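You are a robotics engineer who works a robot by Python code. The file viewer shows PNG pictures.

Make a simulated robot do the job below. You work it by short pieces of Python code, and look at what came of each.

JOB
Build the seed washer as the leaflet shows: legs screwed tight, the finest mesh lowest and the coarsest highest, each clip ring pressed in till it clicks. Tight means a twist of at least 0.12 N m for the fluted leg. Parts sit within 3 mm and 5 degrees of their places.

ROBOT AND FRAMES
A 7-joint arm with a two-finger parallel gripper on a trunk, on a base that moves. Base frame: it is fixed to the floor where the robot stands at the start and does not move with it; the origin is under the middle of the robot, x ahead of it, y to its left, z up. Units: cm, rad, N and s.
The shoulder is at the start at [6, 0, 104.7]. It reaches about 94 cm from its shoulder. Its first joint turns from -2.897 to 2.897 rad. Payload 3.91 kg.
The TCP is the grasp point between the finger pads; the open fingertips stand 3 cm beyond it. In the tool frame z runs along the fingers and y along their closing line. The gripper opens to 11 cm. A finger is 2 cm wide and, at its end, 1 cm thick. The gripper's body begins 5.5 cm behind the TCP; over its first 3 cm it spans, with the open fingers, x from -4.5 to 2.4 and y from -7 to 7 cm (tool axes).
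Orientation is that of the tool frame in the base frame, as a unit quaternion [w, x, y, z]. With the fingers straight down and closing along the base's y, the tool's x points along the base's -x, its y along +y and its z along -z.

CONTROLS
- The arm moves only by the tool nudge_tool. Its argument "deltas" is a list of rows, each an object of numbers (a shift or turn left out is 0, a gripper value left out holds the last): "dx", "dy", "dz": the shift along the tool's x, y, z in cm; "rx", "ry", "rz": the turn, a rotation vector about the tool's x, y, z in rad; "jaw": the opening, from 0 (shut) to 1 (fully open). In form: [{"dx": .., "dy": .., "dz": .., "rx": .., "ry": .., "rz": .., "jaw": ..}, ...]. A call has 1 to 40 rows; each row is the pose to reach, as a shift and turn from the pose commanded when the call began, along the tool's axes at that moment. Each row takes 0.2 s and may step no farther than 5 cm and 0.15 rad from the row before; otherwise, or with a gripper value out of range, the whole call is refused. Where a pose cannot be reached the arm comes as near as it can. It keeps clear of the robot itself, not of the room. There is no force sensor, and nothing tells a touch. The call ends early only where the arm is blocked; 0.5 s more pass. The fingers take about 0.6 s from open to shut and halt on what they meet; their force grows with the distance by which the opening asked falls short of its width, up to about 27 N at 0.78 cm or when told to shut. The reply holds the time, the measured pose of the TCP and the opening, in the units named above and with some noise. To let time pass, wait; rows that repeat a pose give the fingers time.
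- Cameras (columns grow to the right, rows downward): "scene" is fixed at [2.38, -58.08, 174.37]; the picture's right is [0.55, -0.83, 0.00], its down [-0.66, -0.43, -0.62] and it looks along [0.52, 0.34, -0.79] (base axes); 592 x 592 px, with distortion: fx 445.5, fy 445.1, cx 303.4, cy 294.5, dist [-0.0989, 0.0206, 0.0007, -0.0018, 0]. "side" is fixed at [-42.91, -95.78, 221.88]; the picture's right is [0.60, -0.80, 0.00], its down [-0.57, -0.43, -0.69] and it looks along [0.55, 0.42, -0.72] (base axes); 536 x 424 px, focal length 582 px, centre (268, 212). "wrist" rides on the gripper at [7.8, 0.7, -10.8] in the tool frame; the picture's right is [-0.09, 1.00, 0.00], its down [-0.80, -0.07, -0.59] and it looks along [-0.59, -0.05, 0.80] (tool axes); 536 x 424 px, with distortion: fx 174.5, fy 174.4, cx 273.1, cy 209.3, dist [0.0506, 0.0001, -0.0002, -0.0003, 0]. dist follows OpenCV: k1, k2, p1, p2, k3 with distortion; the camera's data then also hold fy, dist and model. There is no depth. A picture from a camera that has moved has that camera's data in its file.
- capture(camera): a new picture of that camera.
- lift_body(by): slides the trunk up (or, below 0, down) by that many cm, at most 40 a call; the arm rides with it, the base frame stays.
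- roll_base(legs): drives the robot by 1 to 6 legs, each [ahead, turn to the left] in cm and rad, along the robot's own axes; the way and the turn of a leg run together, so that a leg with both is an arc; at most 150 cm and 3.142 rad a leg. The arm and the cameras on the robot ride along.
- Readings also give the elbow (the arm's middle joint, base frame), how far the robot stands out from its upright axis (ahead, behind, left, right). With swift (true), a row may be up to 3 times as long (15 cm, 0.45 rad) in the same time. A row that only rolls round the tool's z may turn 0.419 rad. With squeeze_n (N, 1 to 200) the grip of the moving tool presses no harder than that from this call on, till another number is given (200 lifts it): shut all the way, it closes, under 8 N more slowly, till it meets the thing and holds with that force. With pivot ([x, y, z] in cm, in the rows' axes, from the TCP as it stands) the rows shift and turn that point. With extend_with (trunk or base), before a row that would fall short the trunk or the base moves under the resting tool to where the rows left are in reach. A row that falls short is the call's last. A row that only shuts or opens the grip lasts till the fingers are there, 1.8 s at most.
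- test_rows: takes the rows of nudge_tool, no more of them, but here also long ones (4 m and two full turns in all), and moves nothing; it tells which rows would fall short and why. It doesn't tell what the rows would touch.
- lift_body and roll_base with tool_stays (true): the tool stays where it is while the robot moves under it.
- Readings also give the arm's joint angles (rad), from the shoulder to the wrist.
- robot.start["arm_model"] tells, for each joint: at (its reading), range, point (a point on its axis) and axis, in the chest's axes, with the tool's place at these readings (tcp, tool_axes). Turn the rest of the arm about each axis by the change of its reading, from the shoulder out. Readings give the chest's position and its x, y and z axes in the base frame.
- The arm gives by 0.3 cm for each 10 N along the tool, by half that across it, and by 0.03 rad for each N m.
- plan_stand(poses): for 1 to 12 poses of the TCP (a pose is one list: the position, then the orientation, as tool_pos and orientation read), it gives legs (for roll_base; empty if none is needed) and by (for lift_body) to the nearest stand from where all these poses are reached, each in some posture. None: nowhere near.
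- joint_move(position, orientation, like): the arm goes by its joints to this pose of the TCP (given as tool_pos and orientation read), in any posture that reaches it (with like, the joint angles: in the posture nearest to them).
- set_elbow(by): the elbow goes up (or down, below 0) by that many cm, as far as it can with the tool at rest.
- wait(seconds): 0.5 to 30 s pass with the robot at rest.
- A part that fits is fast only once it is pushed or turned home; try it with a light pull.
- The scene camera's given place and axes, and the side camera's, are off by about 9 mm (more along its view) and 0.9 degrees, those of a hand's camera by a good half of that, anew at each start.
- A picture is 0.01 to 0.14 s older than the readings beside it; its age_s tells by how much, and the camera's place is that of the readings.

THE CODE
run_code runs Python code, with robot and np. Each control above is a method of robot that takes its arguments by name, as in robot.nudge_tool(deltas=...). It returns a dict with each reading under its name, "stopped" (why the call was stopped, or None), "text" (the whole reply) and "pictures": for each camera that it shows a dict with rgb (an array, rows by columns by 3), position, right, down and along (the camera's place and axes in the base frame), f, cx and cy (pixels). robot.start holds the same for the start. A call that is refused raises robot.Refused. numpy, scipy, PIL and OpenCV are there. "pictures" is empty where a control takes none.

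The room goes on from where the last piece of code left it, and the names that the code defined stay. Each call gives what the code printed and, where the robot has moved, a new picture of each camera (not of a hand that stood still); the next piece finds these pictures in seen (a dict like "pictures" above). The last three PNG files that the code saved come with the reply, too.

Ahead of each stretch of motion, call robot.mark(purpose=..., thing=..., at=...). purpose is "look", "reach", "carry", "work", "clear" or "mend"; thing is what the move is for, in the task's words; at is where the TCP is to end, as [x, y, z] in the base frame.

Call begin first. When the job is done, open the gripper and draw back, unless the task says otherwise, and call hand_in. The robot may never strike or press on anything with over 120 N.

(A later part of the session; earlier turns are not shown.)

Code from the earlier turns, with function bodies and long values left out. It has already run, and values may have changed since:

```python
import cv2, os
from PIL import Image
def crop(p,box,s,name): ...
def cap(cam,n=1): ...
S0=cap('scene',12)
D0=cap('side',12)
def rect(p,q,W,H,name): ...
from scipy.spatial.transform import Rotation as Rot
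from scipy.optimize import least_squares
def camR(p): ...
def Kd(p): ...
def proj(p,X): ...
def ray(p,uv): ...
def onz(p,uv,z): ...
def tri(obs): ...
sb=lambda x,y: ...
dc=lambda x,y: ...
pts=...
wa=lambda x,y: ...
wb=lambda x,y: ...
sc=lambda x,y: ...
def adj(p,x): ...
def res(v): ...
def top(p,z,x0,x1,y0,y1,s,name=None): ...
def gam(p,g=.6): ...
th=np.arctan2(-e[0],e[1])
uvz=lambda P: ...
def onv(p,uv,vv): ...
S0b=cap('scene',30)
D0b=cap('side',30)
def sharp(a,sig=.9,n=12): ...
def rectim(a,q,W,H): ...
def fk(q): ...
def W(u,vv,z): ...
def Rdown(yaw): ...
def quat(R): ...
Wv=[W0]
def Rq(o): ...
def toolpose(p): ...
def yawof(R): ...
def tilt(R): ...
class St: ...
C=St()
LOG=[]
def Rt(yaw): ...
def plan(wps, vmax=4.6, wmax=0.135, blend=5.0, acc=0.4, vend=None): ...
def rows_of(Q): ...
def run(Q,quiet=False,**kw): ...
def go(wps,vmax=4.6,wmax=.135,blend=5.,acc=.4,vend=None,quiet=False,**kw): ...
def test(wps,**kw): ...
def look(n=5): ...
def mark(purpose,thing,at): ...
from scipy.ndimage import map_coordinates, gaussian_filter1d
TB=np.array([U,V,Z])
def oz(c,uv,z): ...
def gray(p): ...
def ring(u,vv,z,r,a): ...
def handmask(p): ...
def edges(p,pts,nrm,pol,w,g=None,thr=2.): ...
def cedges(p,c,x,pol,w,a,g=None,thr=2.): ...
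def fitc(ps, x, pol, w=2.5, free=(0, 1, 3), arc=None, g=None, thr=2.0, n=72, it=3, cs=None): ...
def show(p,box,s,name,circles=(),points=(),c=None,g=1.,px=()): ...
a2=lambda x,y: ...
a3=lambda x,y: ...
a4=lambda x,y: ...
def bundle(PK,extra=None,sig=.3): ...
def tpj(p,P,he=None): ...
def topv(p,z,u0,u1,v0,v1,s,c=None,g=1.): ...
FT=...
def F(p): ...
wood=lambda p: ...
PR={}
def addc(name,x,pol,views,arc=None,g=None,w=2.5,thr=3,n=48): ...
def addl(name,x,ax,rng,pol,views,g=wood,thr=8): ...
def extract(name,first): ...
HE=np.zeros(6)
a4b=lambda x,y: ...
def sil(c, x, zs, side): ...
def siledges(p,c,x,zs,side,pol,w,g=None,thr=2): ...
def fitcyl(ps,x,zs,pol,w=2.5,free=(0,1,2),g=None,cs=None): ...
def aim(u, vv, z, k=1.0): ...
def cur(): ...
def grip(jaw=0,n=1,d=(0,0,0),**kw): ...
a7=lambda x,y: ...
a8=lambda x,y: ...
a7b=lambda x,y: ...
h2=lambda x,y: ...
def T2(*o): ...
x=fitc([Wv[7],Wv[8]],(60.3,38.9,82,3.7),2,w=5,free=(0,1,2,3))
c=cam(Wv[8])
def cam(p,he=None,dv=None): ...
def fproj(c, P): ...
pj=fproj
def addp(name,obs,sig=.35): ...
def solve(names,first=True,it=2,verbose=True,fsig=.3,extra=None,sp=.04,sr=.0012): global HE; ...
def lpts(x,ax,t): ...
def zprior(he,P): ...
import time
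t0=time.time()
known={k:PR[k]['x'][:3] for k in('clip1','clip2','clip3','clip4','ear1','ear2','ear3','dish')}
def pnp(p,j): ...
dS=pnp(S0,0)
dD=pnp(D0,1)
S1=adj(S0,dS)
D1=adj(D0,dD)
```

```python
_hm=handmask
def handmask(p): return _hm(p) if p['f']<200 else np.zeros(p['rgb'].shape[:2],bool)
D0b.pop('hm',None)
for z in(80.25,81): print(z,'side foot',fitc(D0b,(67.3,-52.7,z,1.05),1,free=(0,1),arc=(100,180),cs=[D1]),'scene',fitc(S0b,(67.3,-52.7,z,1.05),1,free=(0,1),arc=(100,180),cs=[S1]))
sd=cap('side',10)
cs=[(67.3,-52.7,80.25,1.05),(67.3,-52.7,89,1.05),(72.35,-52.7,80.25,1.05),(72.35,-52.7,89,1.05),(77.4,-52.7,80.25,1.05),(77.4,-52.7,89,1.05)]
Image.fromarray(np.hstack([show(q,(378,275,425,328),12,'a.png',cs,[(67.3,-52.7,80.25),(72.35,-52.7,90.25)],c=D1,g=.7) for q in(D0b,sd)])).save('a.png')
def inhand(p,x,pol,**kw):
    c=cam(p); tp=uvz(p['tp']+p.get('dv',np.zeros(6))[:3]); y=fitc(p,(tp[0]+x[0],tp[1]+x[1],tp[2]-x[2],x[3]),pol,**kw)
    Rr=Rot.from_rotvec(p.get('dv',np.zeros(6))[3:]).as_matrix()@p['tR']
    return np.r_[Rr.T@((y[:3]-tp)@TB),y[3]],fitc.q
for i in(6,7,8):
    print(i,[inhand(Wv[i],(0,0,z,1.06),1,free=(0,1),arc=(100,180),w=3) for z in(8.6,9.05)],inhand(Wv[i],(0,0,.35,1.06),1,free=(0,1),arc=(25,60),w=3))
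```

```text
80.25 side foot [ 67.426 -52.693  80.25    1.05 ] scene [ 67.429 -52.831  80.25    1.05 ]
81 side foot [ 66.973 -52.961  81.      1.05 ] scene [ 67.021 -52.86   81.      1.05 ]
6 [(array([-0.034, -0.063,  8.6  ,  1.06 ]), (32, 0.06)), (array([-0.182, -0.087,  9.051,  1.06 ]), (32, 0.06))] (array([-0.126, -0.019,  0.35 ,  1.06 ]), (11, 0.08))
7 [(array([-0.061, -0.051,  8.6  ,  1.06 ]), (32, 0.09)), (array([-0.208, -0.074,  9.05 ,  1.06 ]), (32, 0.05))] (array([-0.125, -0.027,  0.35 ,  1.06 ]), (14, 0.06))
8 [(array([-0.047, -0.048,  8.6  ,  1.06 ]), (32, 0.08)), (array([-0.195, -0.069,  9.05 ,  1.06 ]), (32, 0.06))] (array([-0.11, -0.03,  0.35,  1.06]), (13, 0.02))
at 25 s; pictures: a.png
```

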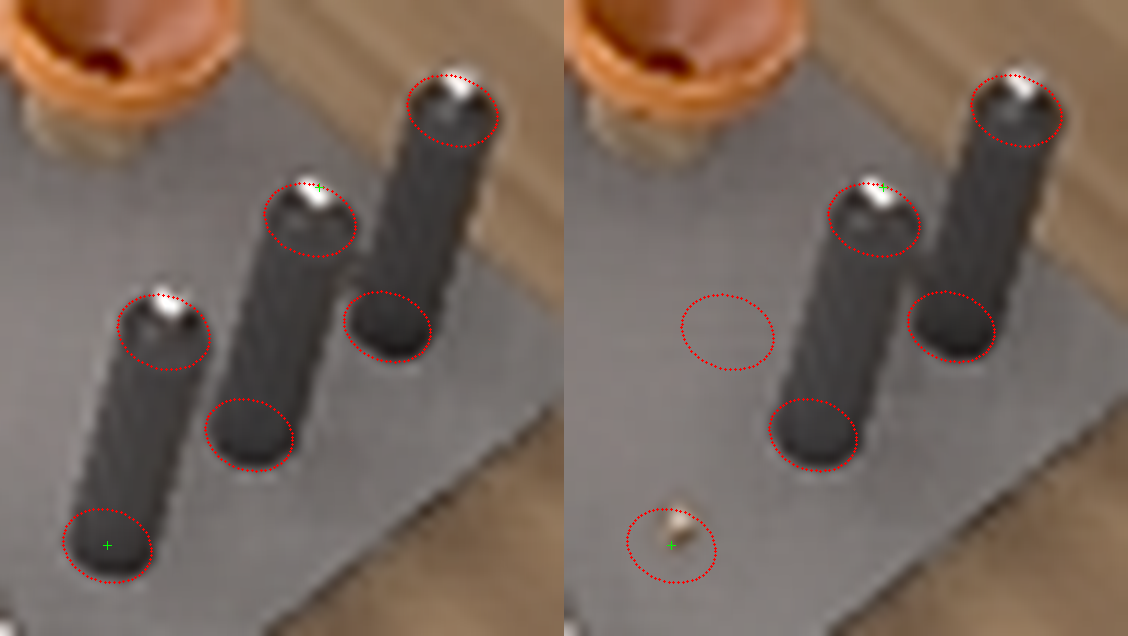

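```python
def off(yaw,h): return uvz(Rt(yaw)@np.r_[h[:2],0])
H=np.array([-.16,-.06,8.95]); ST={k:PR['s%dtop'%k]['x'][:2].copy() for k in(1,2,3)}
t=np.r_[ST[1],92.4]-off(3.8,H)-C.err
go([(t[0],t[1],93.2),tuple(t)],vmax=2,blend=.6); p=look(8)
def label(p,z=82.08):
    # label's edges -> in-picture shift of the plate
    c=cam(p); E=[]
    for k in('labf','labb','labr','labl'):
        d=dict(PR[k]); d['views']=[len(Wv)-1 if p is Wv[-1] else [i for i,q in enumerate(Wv) if q is p][0]]; PR['_']=d; extract('_',True); E+=[(d,e) for e in d['E']]
    PR.pop('_')
    def f(y):
        Rz=Rot.from_rotvec([0,0,y[2]]).as_matrix(); o=np.array([60.37,38.78,0])
        return np.r_[np.concatenate([np.sum((pj(c,(lpts(d['x'],d['ax'],a)-o)@Rz.T+o+[y[0],y[1],0])-e)*N,1) for d,(i,a,e,N) in E]),y[2]*10]
    s=least_squares(f,np.zeros(3),loss='cauchy',f_scale=.3); return s.x.round(4),len(s.fun),np.median(abs(s.fun)).round(2)
print('plate shift',label(p),'ring',fitc(p,PR['pring']['x'],2),'foot',fitc(p,(*ST[1],C.m[2]-8.95,1.06),1,free=(0,1),arc=(100,180)),ST[1])
show(p,(170,50,370,240),5,'a.png',[(*ST[1],82.08,1.06),PR['pring']['x']],[(*ST[1],82.9),(*ST[1],82.08),(*ST[3],82.9)],g=.6);
```

```text
t 26.5 at [57.65  34.072 92.467] err [0.141 0.179 0.157] yaw 3.800 e -0.0040 tilt [0.001 0.003] open 2.09 q [-0.628, 0.817, 0.354, 1.639, -0.379, 0.752, -2.628] chest z 112.69
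view 9
plate shift (array([ 0.068,  0.08 , -0.003]), 154, np.float64(0.08)) ring [60.379 38.851 82.357  3.769] foot [57.504 34.053 83.517  1.06 ] [57.407 33.97 ]
at 26 s; pictures: scene, wrist, side, a.png
```

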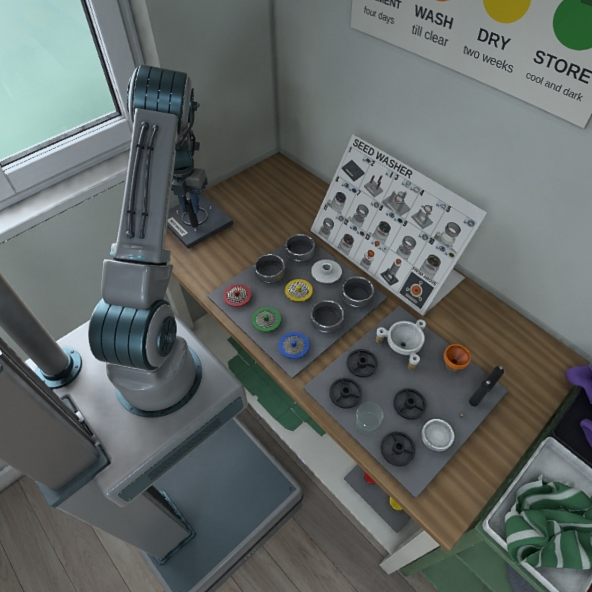

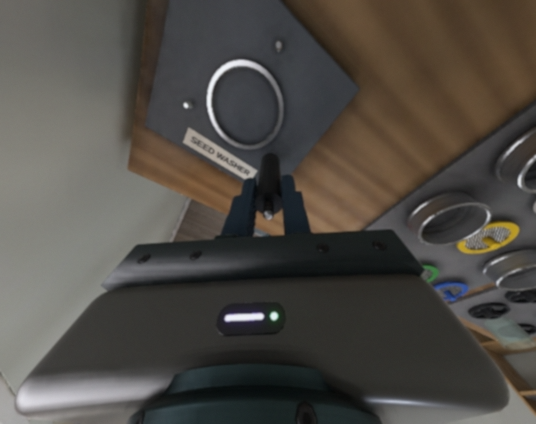

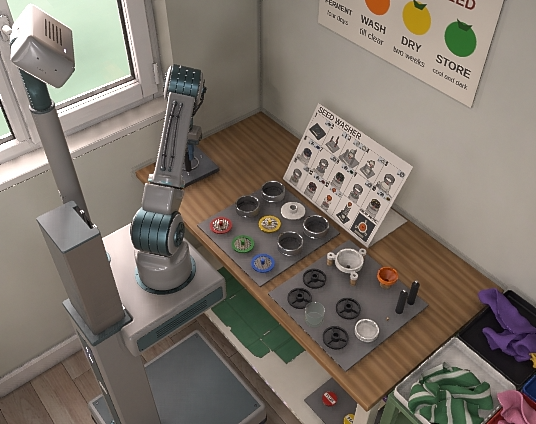

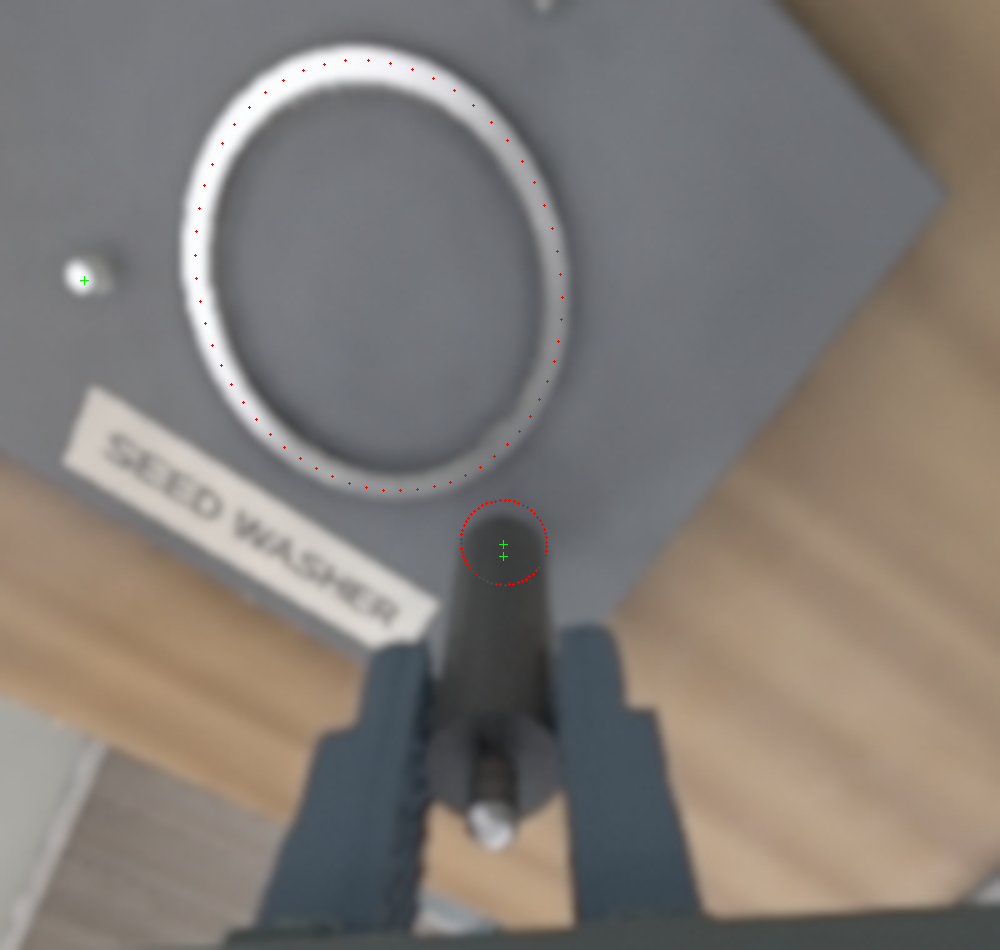

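```python
mark('work','first leg',(57.6,34.0,91.0))
q=cur(); go([(q[0]-.03,q[1],q[2]-1.15)],vmax=.5); p=look(6)
print('plate shift',label(p),C.r['tool_pos'][2])
for z in(8.95,): print(inhand(p,(0,0,z,1.06),1,free=(0,1),arc=(100,180),w=3),inhand(p,(0,0,.35,1.06),1,free=(0,1),arc=(25,60),w=3))
show(p,(220,130,320,230),9,'a.png',[(*ST[1],82.08,1.06)],g=.6);
```

```text
t 27.3 at [57.639 34.012 91.724] err [0.16  0.119 0.564] yaw 3.800 e -0.0037 tilt [0.    0.001] open 2.09 q [-0.635, 0.833, 0.349, 1.637, -0.386, 0.742, -2.62] chest z 112.59
view 10
plate shift (array([ 0.181, -0.053, -0.002]), 142, np.float64(0.07)) 91.76
(array([-0.119, -0.059,  8.95 ,  1.06 ]), (32, 0.11)) (array([-0.106, -0.025,  0.35 ,  1.06 ]), (13, 0.02))
at 27 s; pictures: scene, wrist, side, a.png
```

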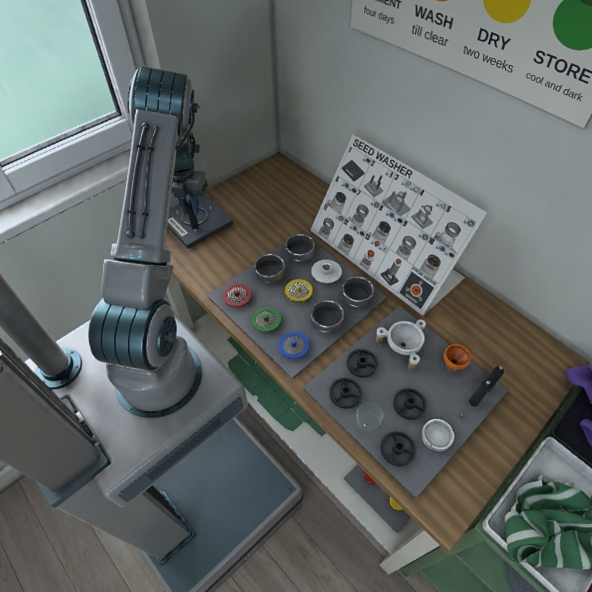

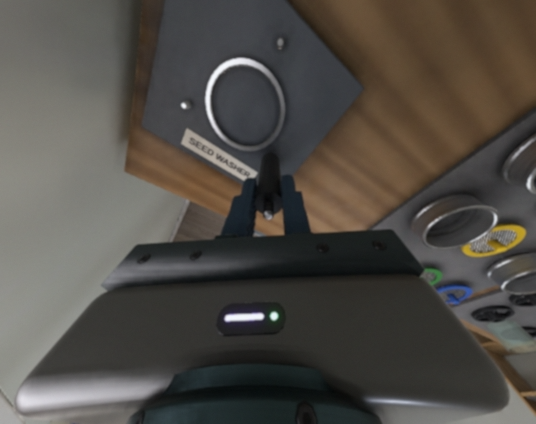

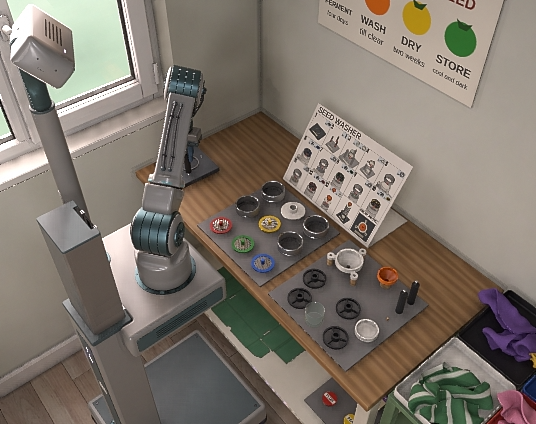

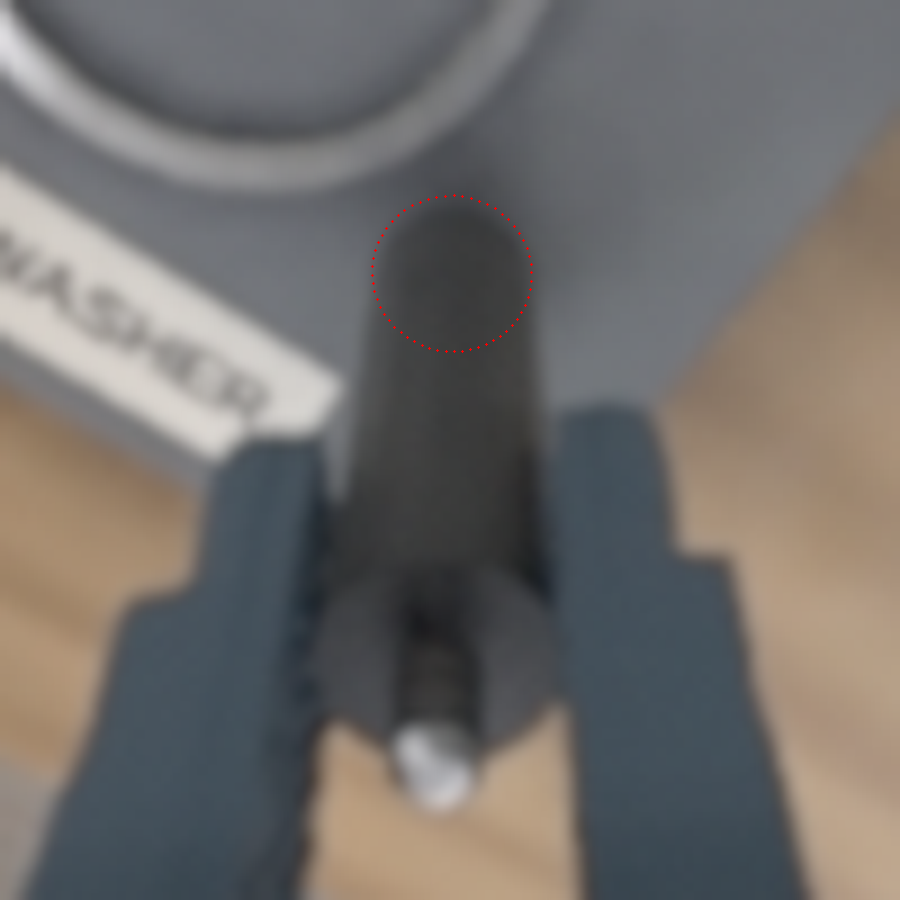

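```python
def turn(dyaw,h,dz=0.,step=.36,jaw=None,**kw):
    q=cur(); ax=q[:3]+off(q[3],h); n=1
    while True:
        k=np.arange(n); sp=np.minimum(1,np.minimum((k+1)*.5,(n-k)*.5))
        if sp.sum()*step>=abs(dyaw): break
        n+=1
    fr=np.cumsum(sp)/sp.sum()
    Q=[np.r_[ax-off(q[3]+dyaw*f,h)+[0,0,dz*f],q[3]+dyaw*f,q[4] if jaw is None else jaw] for f in fr]
    piv=[float(h[0]),float(h[1]),0.]
    rows=[dict(dz=float(-dz*f),rz=float(-dyaw*f),jaw=float(Q[0][4]/11)) for f in fr]
    if C.__dict__.get('usepiv',True):
        r=robot.nudge_tool(deltas=rows,pivot=piv,**kw)
        p=r['pictures'].get('wrist') or robot.capture(camera='wrist')['pictures']['wrist']; tp,R=toolpose(p); LOG.append((r,tp,R)); C.r=r
        if r['stopped']:
            print('STOPPED',r['text']); C.p,C.R=tp,R; C.yaw=(yawof(R)-th-Q[-1][3]+np.pi)%(2*np.pi)-np.pi+Q[-1][3]; raise RuntimeError('stopped')
        C.p=W(*Q[-1][:3]); C.yaw=Q[-1][3]; C.R=Rt(C.yaw); C.jaw=Q[-1][4]
        C.m=uvz(tp); C.err=uvz(tp-C.p); C.eyaw=(yawof(R)-th-C.yaw+np.pi)%(2*np.pi)-np.pi
        print('t',r['t'],'at',C.m,'err',C.err,'yaw %.3f e %.4f'%(C.yaw,C.eyaw),'tilt',tilt(R).round(4),'open',r['opening'],'q',r['joint angles'],'z',r['tool_pos'][2])
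H=np.array([-.12,-.05,8.95])
try: turn(-2.7,H)
except robot.Refused as e:
    print('refused',e)
p=look(6); print('plate shift',label(p))
print(inhand(p,(0,0,8.95,1.06),1,free=(0,1),arc=(100,180),w=3),inhand(p,(0,0,.35,1.06),1,free=(0,1),arc=(25,60),w=3))
show(p,(170,80,370,240),5,'a.png',[(*ST[1],82.08,1.06),PR['pring']['x']],g=.6);
```

```text
t 29.6 at [57.454 33.896 91.258] err [0.199 0.12  0.098] yaw 1.100 e -0.0007 tilt [ 0.003 -0.001] open 2.09 q [-1.096, 0.826, -0.309, 1.651, 0.347, 0.717, -0.473] z 91.25
view 11
plate shift (array([ 0.183,  0.057, -0.002]), 161, np.float64(0.12))
(array([-0.136, -0.04 ,  8.95 ,  1.06 ]), (32, 0.06)) (array([-0.125, -0.046,  0.35 ,  1.06 ]), (14, 0.05))
at 30 s; pictures: scene, wrist, side, a.png
```

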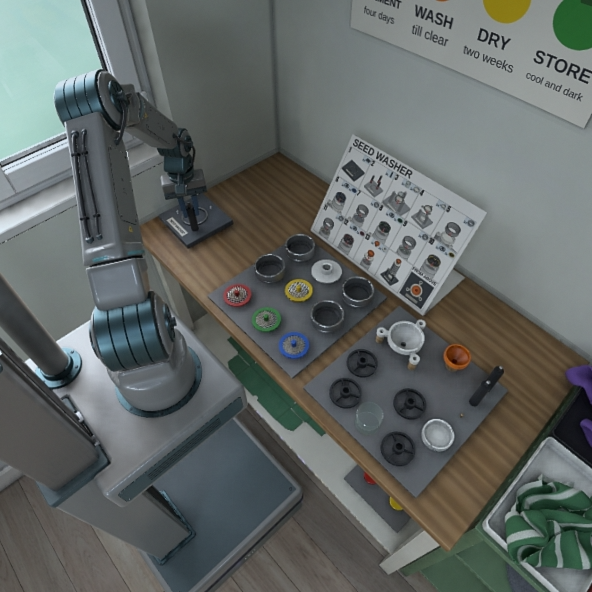

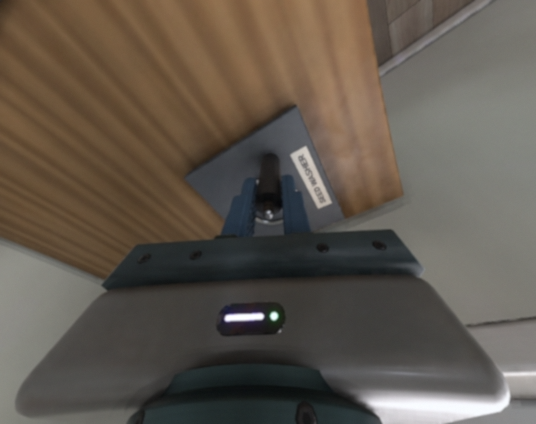

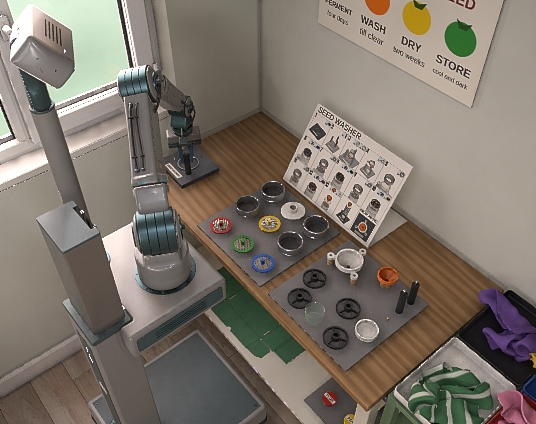

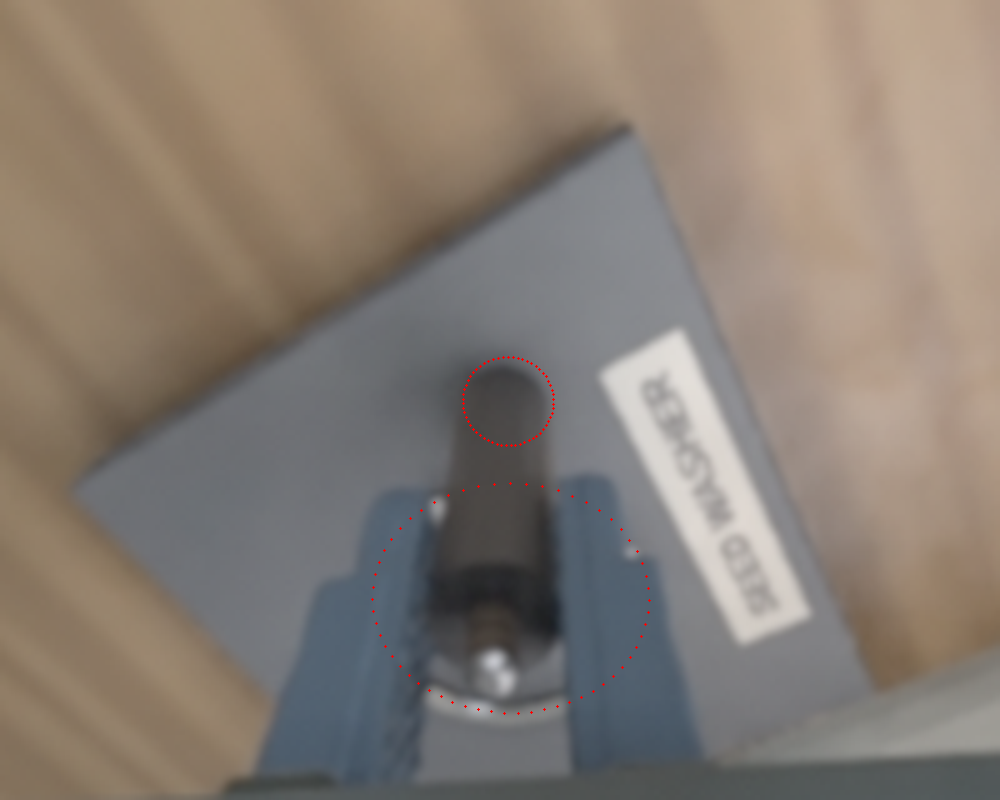

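```python
def shift(a,b,box):
    A=gray(a)[box[1]:box[3],box[0]:box[2]].astype(np.float32); Bf=gray(b).astype(np.float32)
    yy,xx=np.mgrid[box[1]:box[3],box[0]:box[2]]; A=cv2.GaussianBlur(gray(a).astype(np.float32),(0,0),.7)[box[1]:box[3],box[0]:box[2]]; Bf=cv2.GaussianBlur(Bf,(0,0),.7)
    f=lambda y:(map_coordinates(Bf,[yy+y[1],xx+y[0]],order=3)*y[2]+y[3]-A).ravel()
    s=least_squares(f,[0,0,1,0],loss='soft_l1',f_scale=2,diff_step=None); return s.x[:2].round(2),np.median(abs(s.fun)).round(2)
def platecheck():
    s=cap('scene',6); d=cap('side',6)
    print('scene BR',shift(S0b,s,(224,213,238,229)),'FR',shift(S0b,s,(180,241,196,253)),'label',shift(S0b,s,(163,216,180,232)),'| side BR',shift(D0b,d,(211,161,225,176)),'ref',shift(S0b,s,(270,145,290,160)))
    return s,d
s,d=platecheck(); crop(gam(s,.7),(150,170,250,260),10,'a.png');
```

```text
scene BR (array([-0.05,  0.19]), np.float64(2.57)) FR (array([-0.  , -0.02]), np.float64(2.0)) label (array([0., 0.]), np.float64(0.86)) | side BR (array([0.01, 0.29]), np.float64(3.58)) ref (array([-0.  , -0.07]), np.float64(1.77))
at 30 s; pictures: a.png
```

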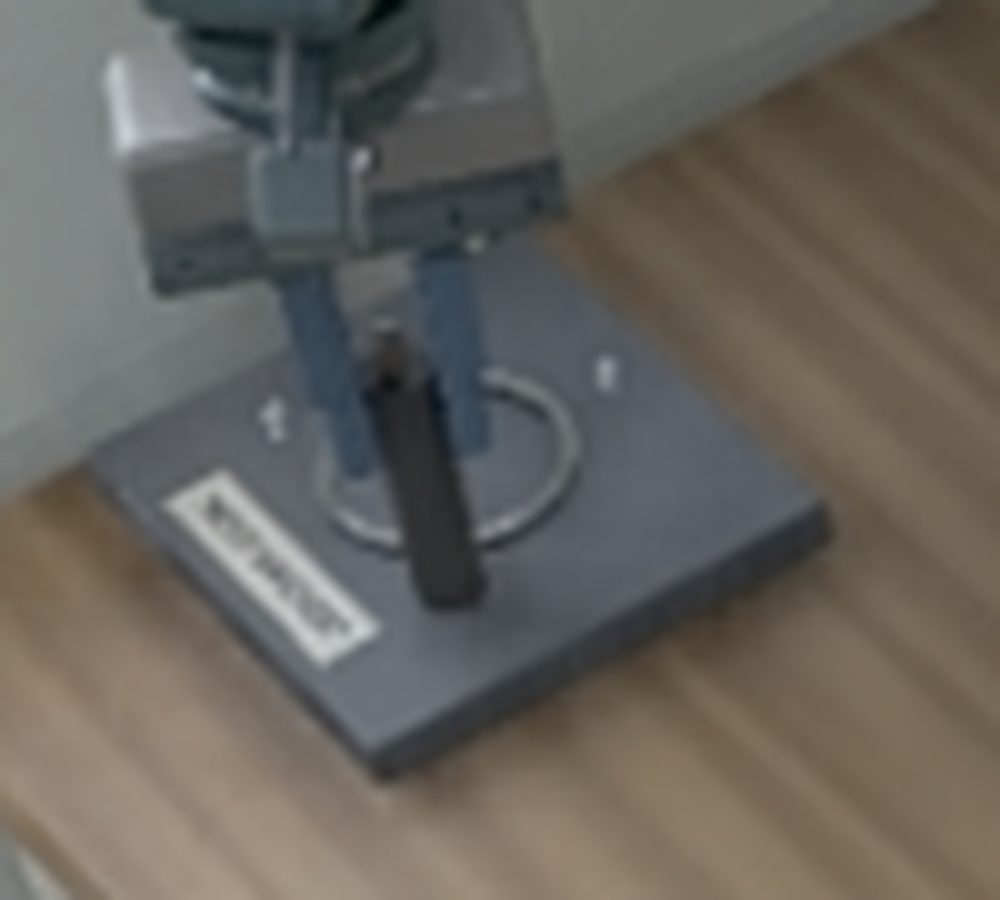

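```python
turn(-1.5,H,dz=-.35)
p=look(10); print('plate shift',label(p))
print(inhand(p,(0,0,8.95,1.06),1,free=(0,1),arc=(100,180),w=3),inhand(p,(0,0,.35,1.06),1,free=(0,1),arc=(25,60),w=3))
def legpic(ps,name):
    out=[]
    for p in ps:
        a=sharp(p['f32'],.8,6).astype(float)[145:230,245:295]; a=np.clip(a/np.percentile(a[15:45,18:32],50)*110,0,255).astype(np.uint8)
        out.append(cv2.resize(a,None,fx=8,fy=8,interpolation=cv2.INTER_CUBIC))
    Image.fromarray(np.hstack(out)).save(name)
legpic(Wv[-3:],'a.png')
```

```text
t 31.1 at [57.266 33.845 90.958] err [ 0.003 -0.108  0.148] yaw -0.400 e -0.0034 tilt [-0.001 -0.001] open 2.09 q [-1.323, 0.925, -0.651, 1.648, 0.721, 0.826, 0.766] z 90.93
view 12
plate shift (array([-0.023, -0.069, -0.007]), 161, np.float64(0.2))
(array([-0.115, -0.02 ,  8.95 ,  1.06 ]), (31, 0.09)) (array([-0.104, -0.044,  0.35 ,  1.06 ]), (13, 0.06))
at 31 s; pictures: scene, wrist, side, a.png
```

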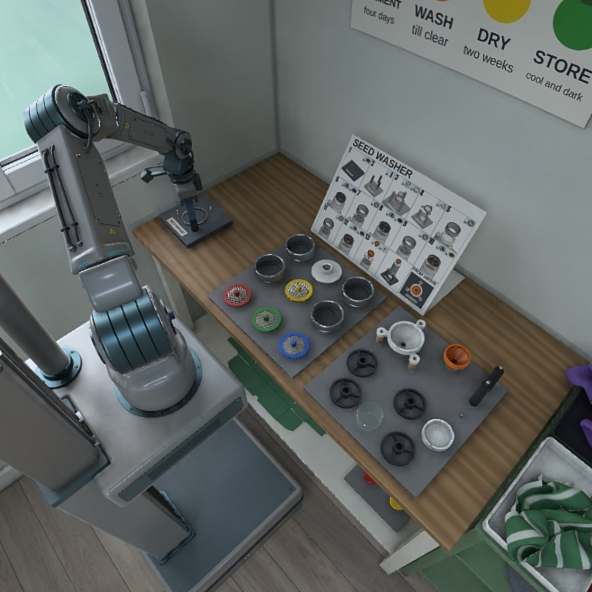

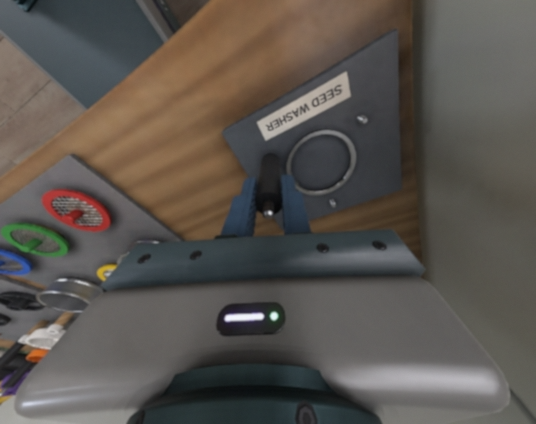

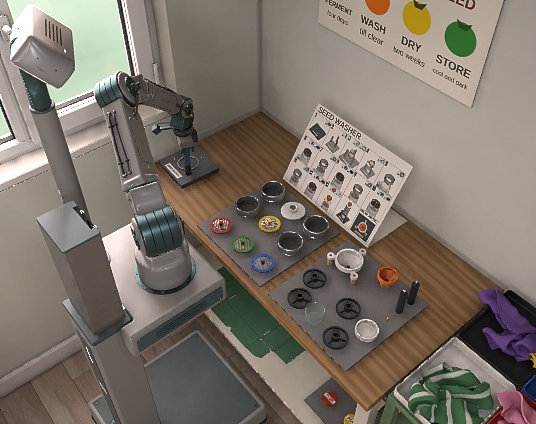

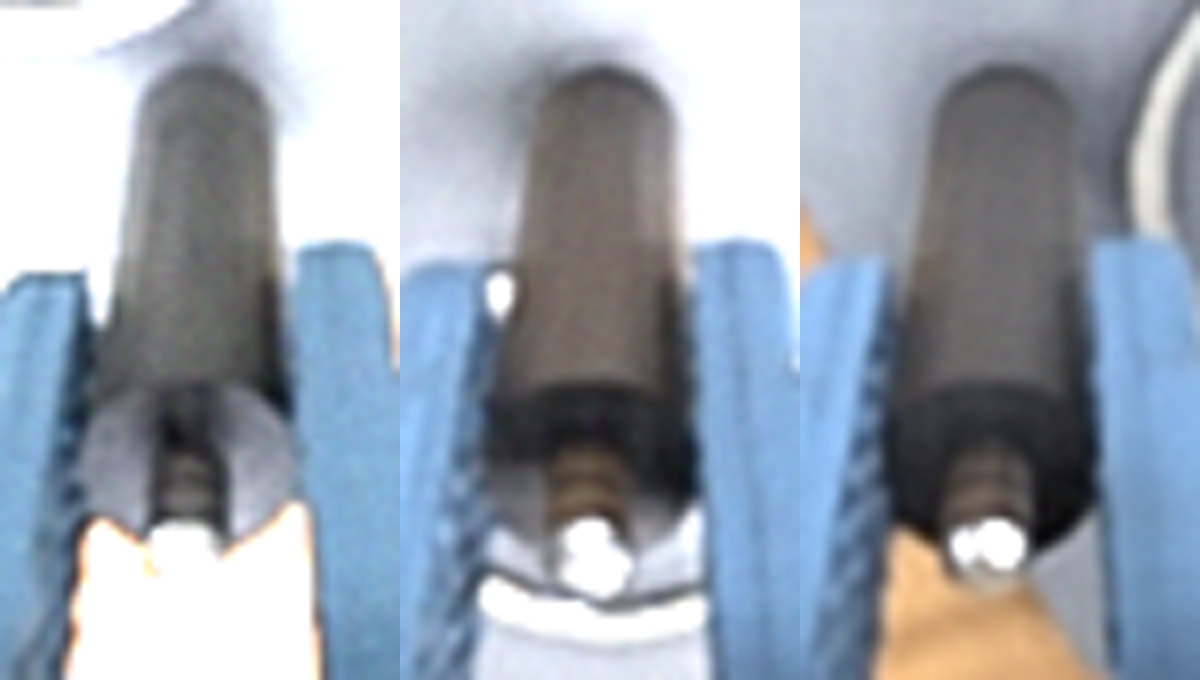

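```python
print('elbow',uvz(np.array(C.r['elbow'])))
turn(-1.0,H,dz=-.15,step=.25)
p=look(10); print('plate shift',label(p),'elbow',uvz(np.array(C.r['elbow'])))
print(inhand(p,(0,0,8.95,1.06),1,free=(0,1),arc=(100,180),w=3),inhand(p,(0,0,.35,1.06),1,free=(0,1),arc=(25,60),w=3))
s,d=platecheck()
```

```text
elbow [ 32.406  21.977 132.99 ]
t 32.4 at [57.32  33.97  91.098] err [-0.062 -0.017  0.439] yaw -1.400 e -0.0053 tilt [-0.003  0.   ] open 2.09 q [-1.431, 1.012, -0.838, 1.642, 0.911, 0.927, 1.651] z 90.92
view 13
plate shift (array([ 0.   ,  0.051, -0.008]), 161, np.float64(0.09)) elbow [ 29.803  23.968 130.4  ]
(array([-0.129, -0.008,  8.95 ,  1.06 ]), (32, 0.1)) (array([-0.105, -0.04 ,  0.35 ,  1.06 ]), (14, 0.04))
scene BR (array([-0.1 ,  0.18]), np.float64(3.43)) FR (array([-0.  ,  0.01]), np.float64(1.65)) label (array([0.  , 0.22]), np.float64(1.84)) | side BR (array([0.03, 0.47]), np.float64(4.92)) ref (array([0.03, 0.01]), np.float64(1.44))
at 32 s; pictures: scene, wrist, side
```

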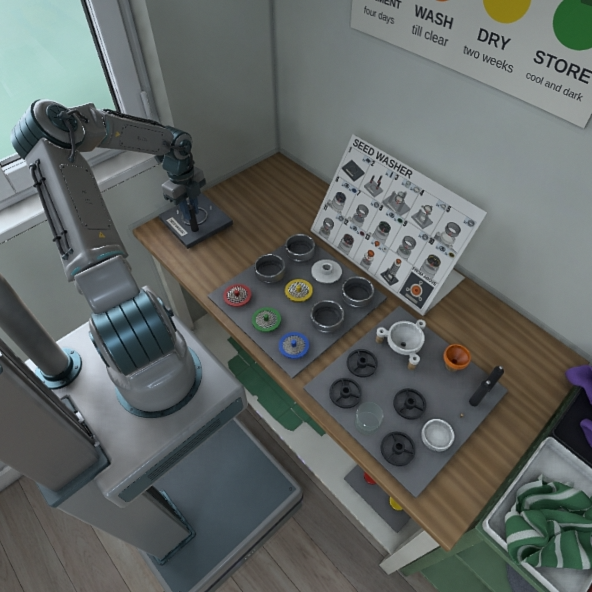

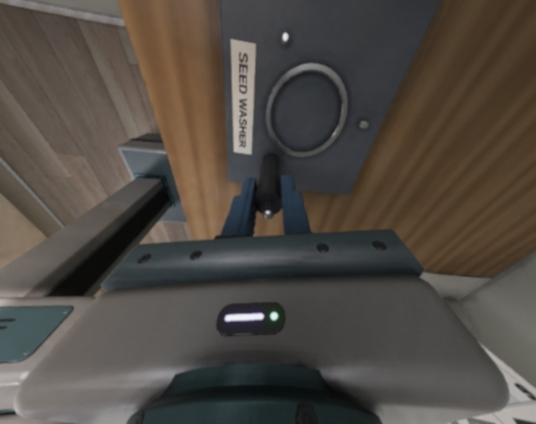

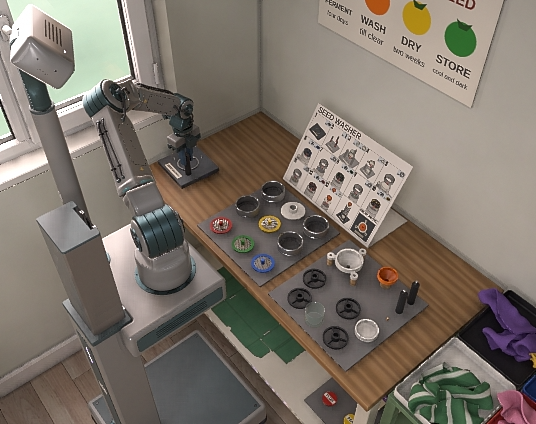

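```python
def shift(a,b,box):
    yy,xx=np.mgrid[box[1]:box[3],box[0]:box[2]]
    hp=lambda q:(lambda g:cv2.GaussianBlur(g,(0,0),.6)-cv2.GaussianBlur(g,(0,0),2.5))(np.log(gray(q).astype(float)+10))
    A=hp(a)[yy,xx]; Bf=hp(b)[box[1]-6:box[3]+6,box[0]-6:box[2]+6]
    f=lambda y:(map_coordinates(Bf,[yy-box[1]+6+y[1],xx-box[0]+6+y[0]],order=3)*y[2]+y[3]-A).ravel()
    s=least_squares(f,[0.01,0.01,1,0],loss='soft_l1',f_scale=.02); return s.x[:2].round(2).tolist()
s,d=platecheck()
def unwrap(p,h=(-.11,-.03),r=1.06):
    c=cam(p,dv=np.zeros(6)); a=np.radians(np.linspace(-70,70,141)); z=np.linspace(.8,8.5,78); A,Zz=np.meshgrid(a,z)
    Pt=np.c_[h[0]+r*np.cos(A.ravel()),h[1]+r*np.sin(A.ravel()),Zz.ravel()]
    uv=proj(c,p['tp']+Pt@p['tR'].T); return map_coordinates(gray(p).astype(float),[uv[:,1],uv[:,0]],order=3).reshape(A.shape)
import matplotlib; matplotlib.use('Agg'); import matplotlib.pyplot as plt
pp=cap('wrist',40)
def flutes(ps,name):
    fig,ax=plt.subplots(2,1,figsize=(10,9))
    for i,p in enumerate(ps):
        g=unwrap(p); pr=g[:45].mean(0); pr/=pr.mean(); ax[0].plot(np.linspace(-70,70,141),pr+.1*i); ax[1].plot(np.linspace(-70,70,141),pr-gaussian_filter1d(pr,9)+.02*i)
    fig.savefig(name); plt.close(fig)
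flutes([Wv[i] for i in(6,7,8,9,10,11,12,13)]+[pp],'a.png')
```

```text
scene BR [-0.3, 0.28] FR [-0.25, 0.08] label [-0.09, 0.05] | side BR [-0.15, 0.16] ref [0.01, 0.01]
Traceback (most recent call last):
  File "code37", line 12, in <module>
    import matplotlib; matplotlib.use('Agg'); import matplotlib.pyplot as plt
    ^^^^^^^^^^^^^^^^^
ModuleNotFoundError: No module named 'matplotlib'
at 32 s; pictures: none, as the robot has not moved
```

```python
def plot(curves,name,Wd=1100,Hh=900):
    im=np.full((Hh,Wd,3),255,np.uint8); lo=min(c.min() for c in curves); hi=max(c.max() for c in curves)
    for x in np.linspace(0,Wd-1,15): cv2.line(im,(int(x),0),(int(x),Hh),(220,220,220),1)
    for i,c in enumerate(curves):
        P_=np.c_[np.linspace(0,Wd-1,len(c)),(hi-c)/(hi-lo)*(Hh-20)+10].astype(np.int32); cv2.polylines(im,[P_],False,[(200,0,0),(0,130,0),(0,0,200)][i%3],2)
    Image.fromarray(im).save(name)
def flute(p):
    g=unwrap(p); pr=g[:50].mean(0); pr/=pr.mean(); return gaussian_filter1d(pr,1)-gaussian_filter1d(pr,7)
plot([np.clip(flute(p),-.02,.02)-.03*i for i,p in enumerate([Wv[i] for i in(6,7,8,9,10,11,12,13)]+[pp])],'a.png')
legpic([Wv[12],pp],'b.png')
```

```text
Traceback (most recent call last):
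  File "code38", line 9, in <module>
    plot([np.clip(flute(p),-.02,.02)-.03*i for i,p in enumerate([Wv[i] for i in(6,7,8,9,10,11,12,13)]+[pp])],'a.png')
                                                                                                       ^^
NameError: name 'pp' is not defined
at 32 s; pictures: none, as the robot has not moved
```

```python
pp=cap('wrist',40)
plot([np.clip(flute(p),-.02,.02)-.03*i for i,p in enumerate([Wv[i] for i in(6,7,8,9,10,11,12,13)]+[pp])],'a.png')
legpic([Wv[7],Wv[12],pp],'b.png')
```

```text
at 32 s; pictures: a.png, b.png
```

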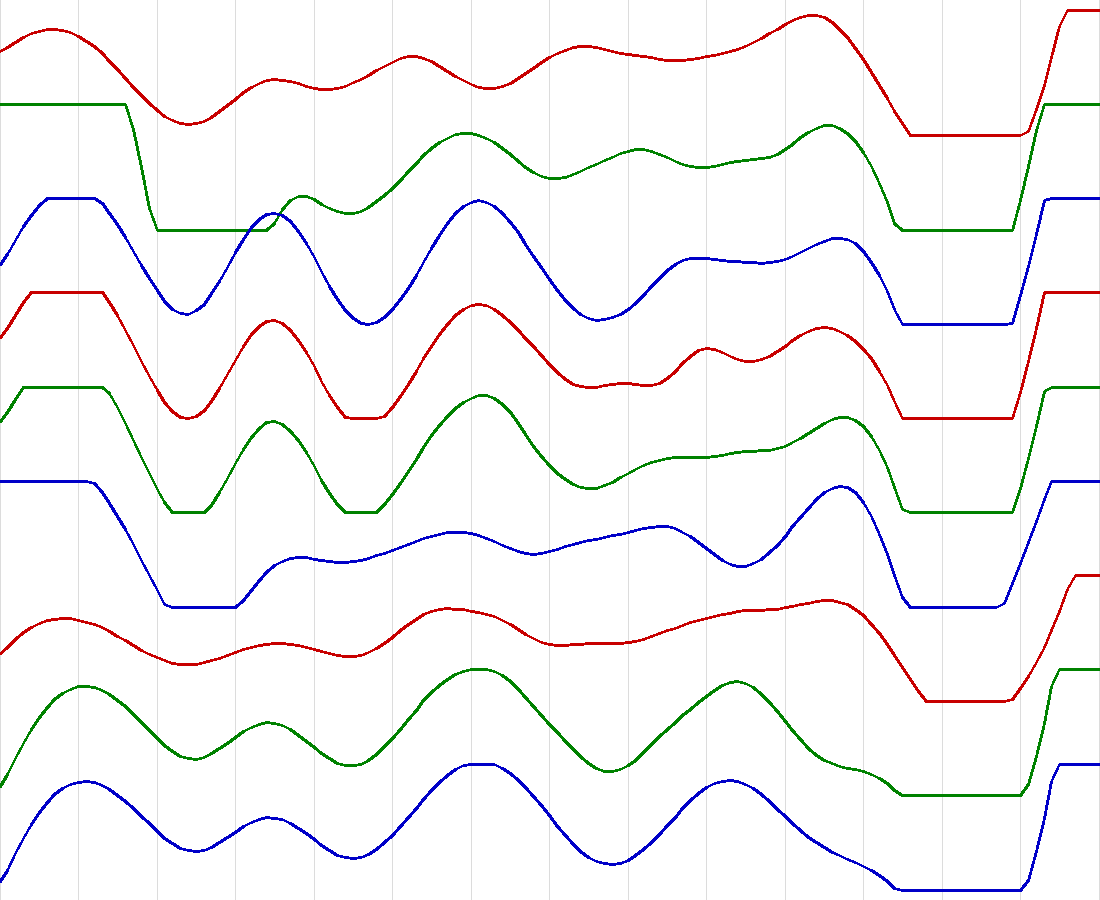

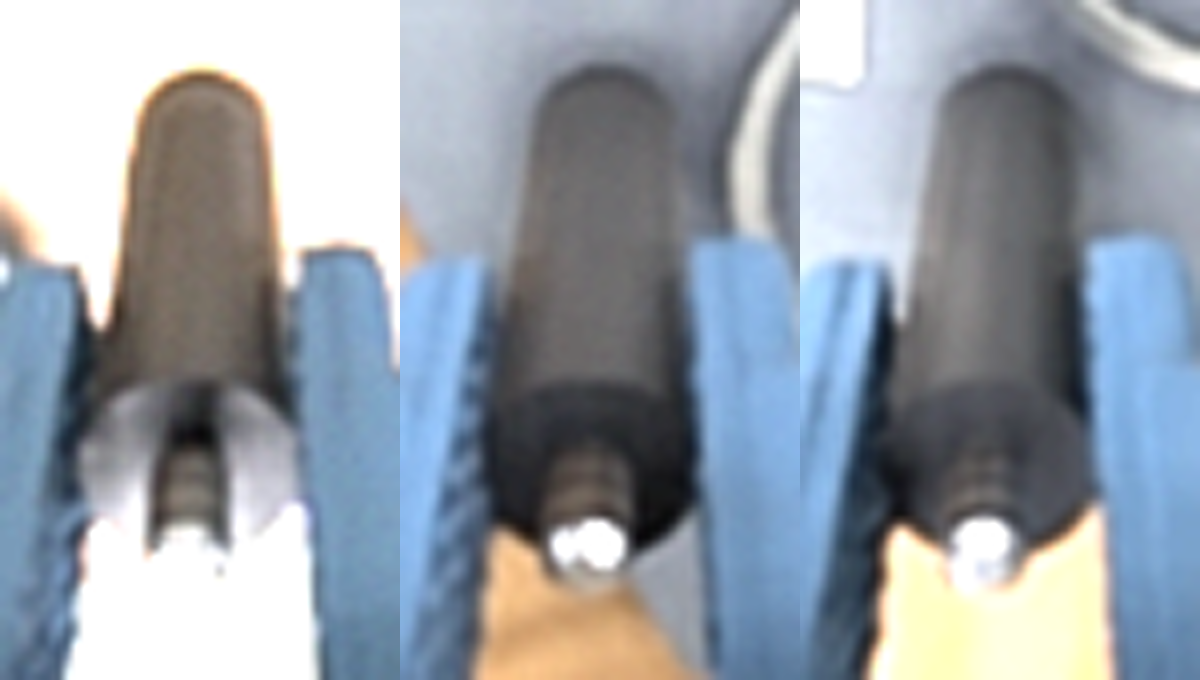

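```python
turn(-.75,H,step=.25)
p=look(25); print('plate shift',label(p),'elbow',uvz(np.array(C.r['elbow'])))
print(inhand(p,(0,0,8.95,1.06),1,free=(0,1),arc=(100,180),w=3),inhand(p,(0,0,.35,1.06),1,free=(0,1),arc=(25,60),w=3))
s,d=platecheck()
plot([np.clip(flute(q),-.02,.02)-.03*i for i,q in enumerate([Wv[9],pp,p])],'a.png',Hh=500)
legpic([Wv[9],pp,p],'b.png')
```

```text
t 33.5 at [57.283 34.012 90.936] err [-0.178  0.079  0.276] yaw -2.150 e -0.0045 tilt [-0.004  0.001] open 2.09 q [-1.492, 1.079, -0.958, 1.642, 1.028, 1.004, 2.335] z 90.9
view 14
plate shift (array([-0.014,  0.082, -0.009]), 161, np.float64(0.11)) elbow [ 28.116  25.221 128.72 ]
(array([-0.113, -0.003,  8.95 ,  1.06 ]), (32, 0.06)) (array([-0.109, -0.036,  0.35 ,  1.06 ]), (13, 0.03))
scene BR [-0.31, 0.24] FR [-0.26, 0.09] label [-0.05, 0.04] | side BR [-0.17, 0.13] ref [0.0, -0.0]
at 33 s; pictures: scene, wrist, side, a.png, b.png
```

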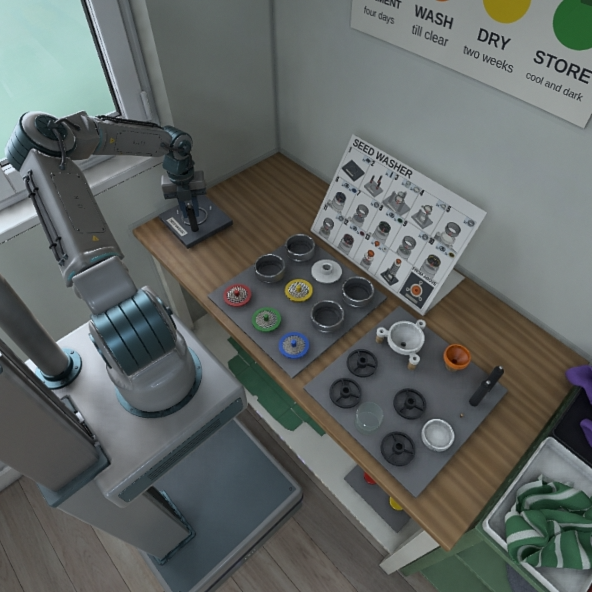

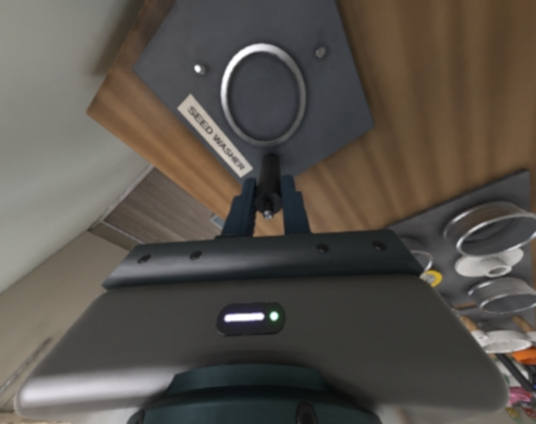

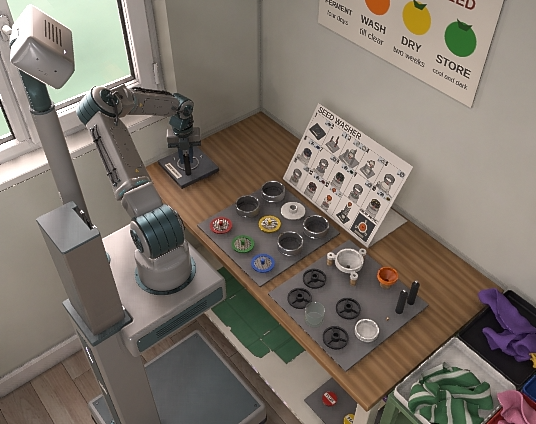

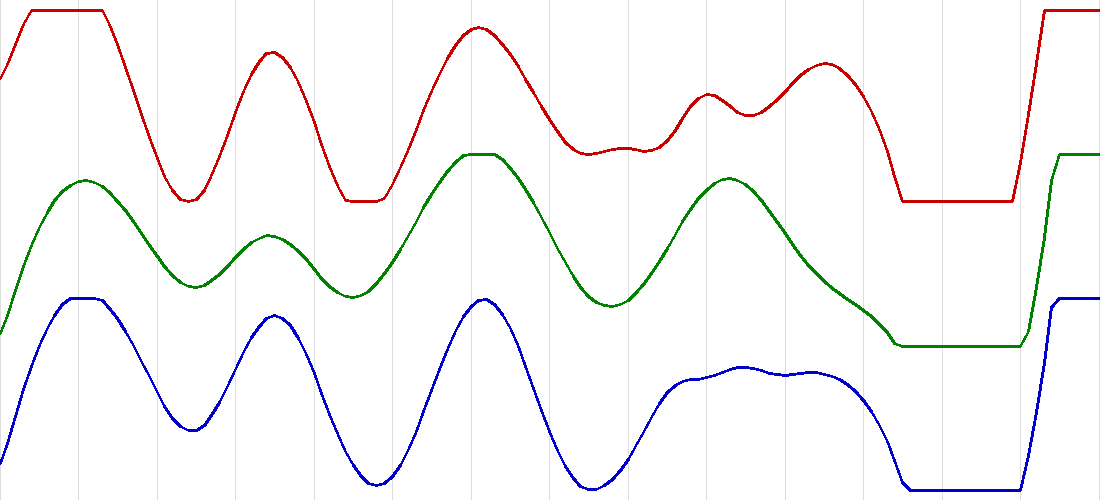

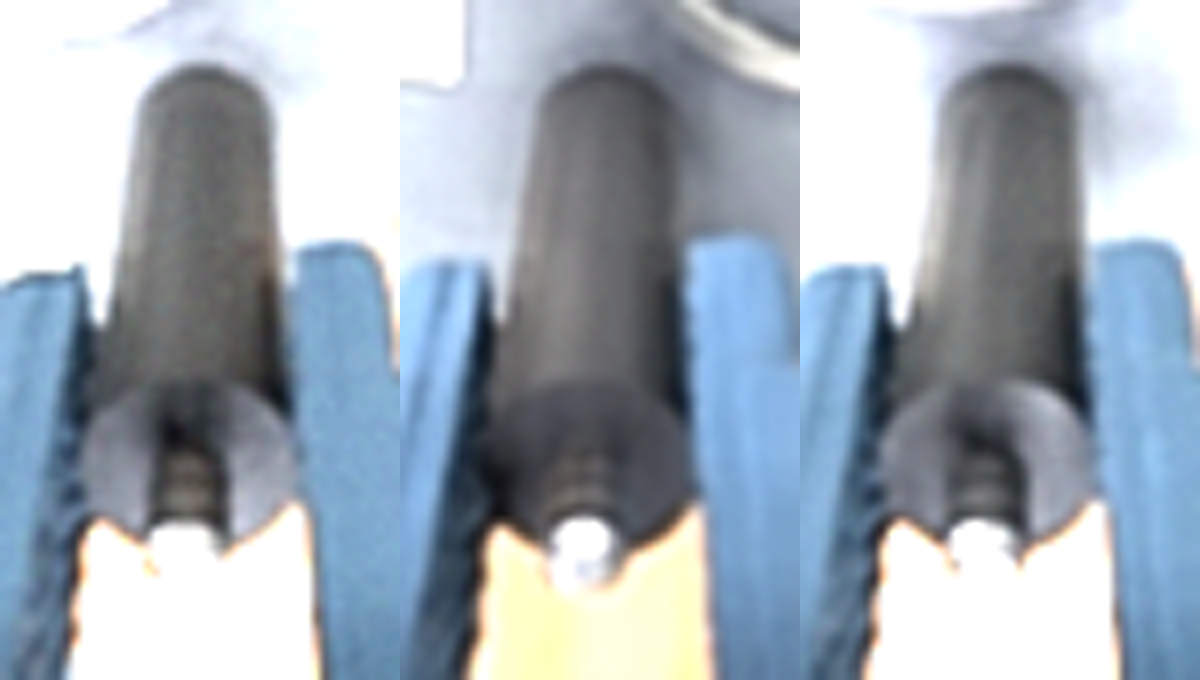

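```python
def rewind(dyaw,h,jaw=3.8,dz=0.,step=.41,d=(0,0)):
    q=cur(); ax=q[:3]+off(q[3],h)+[d[0],d[1],dz]
    q2=q.copy(); q2[2]+=dz; q2[4]=jaw; run([q2],quiet=True)
    # roll only, about the tool's own axis, then centre and close
    turn(dyaw,(0,0),step=step)
    return ax
ax=rewind(5.9,H,dz=.2)
p=look(10); print('plate shift',label(p),'elbow',uvz(np.array(C.r['elbow'])))
print(inhand(p,(0,0,8.95,1.06),1,free=(0,1),arc=(100,180),w=3),inhand(p,(0,0,.35,1.06),1,free=(0,1),arc=(25,110),w=3),ax,cur())
show(p,(170,80,370,240),5,'a.png',[(*ST[1],82.08,1.06),(*ST[1],90.7,1.06),PR['pring']['x']],g=.6);
```

```text
t 38.3 at [57.6   33.996 90.981] err [0.139 0.063 0.121] yaw 3.750 e -0.0022 tilt [-0.005  0.002] open 3.78 q [-0.649, 0.841, 0.326, 1.639, -0.361, 0.723, -2.59] z 91.06
view 15
plate shift (array([ 0.086, -0.012, -0.008]), 154, np.float64(0.1)) elbow [ 46.175  10.755 135.28 ]
(array([-0.333,  0.004,  8.951,  1.06 ]), (32, 0.08)) (array([-0.363, -0.064,  0.352,  1.06 ]), (34, 0.06)) [57.354 33.86  90.86 ] [57.461 33.933 90.86   3.75   3.8  ]
at 38 s; pictures: scene, wrist, side, a.png
```

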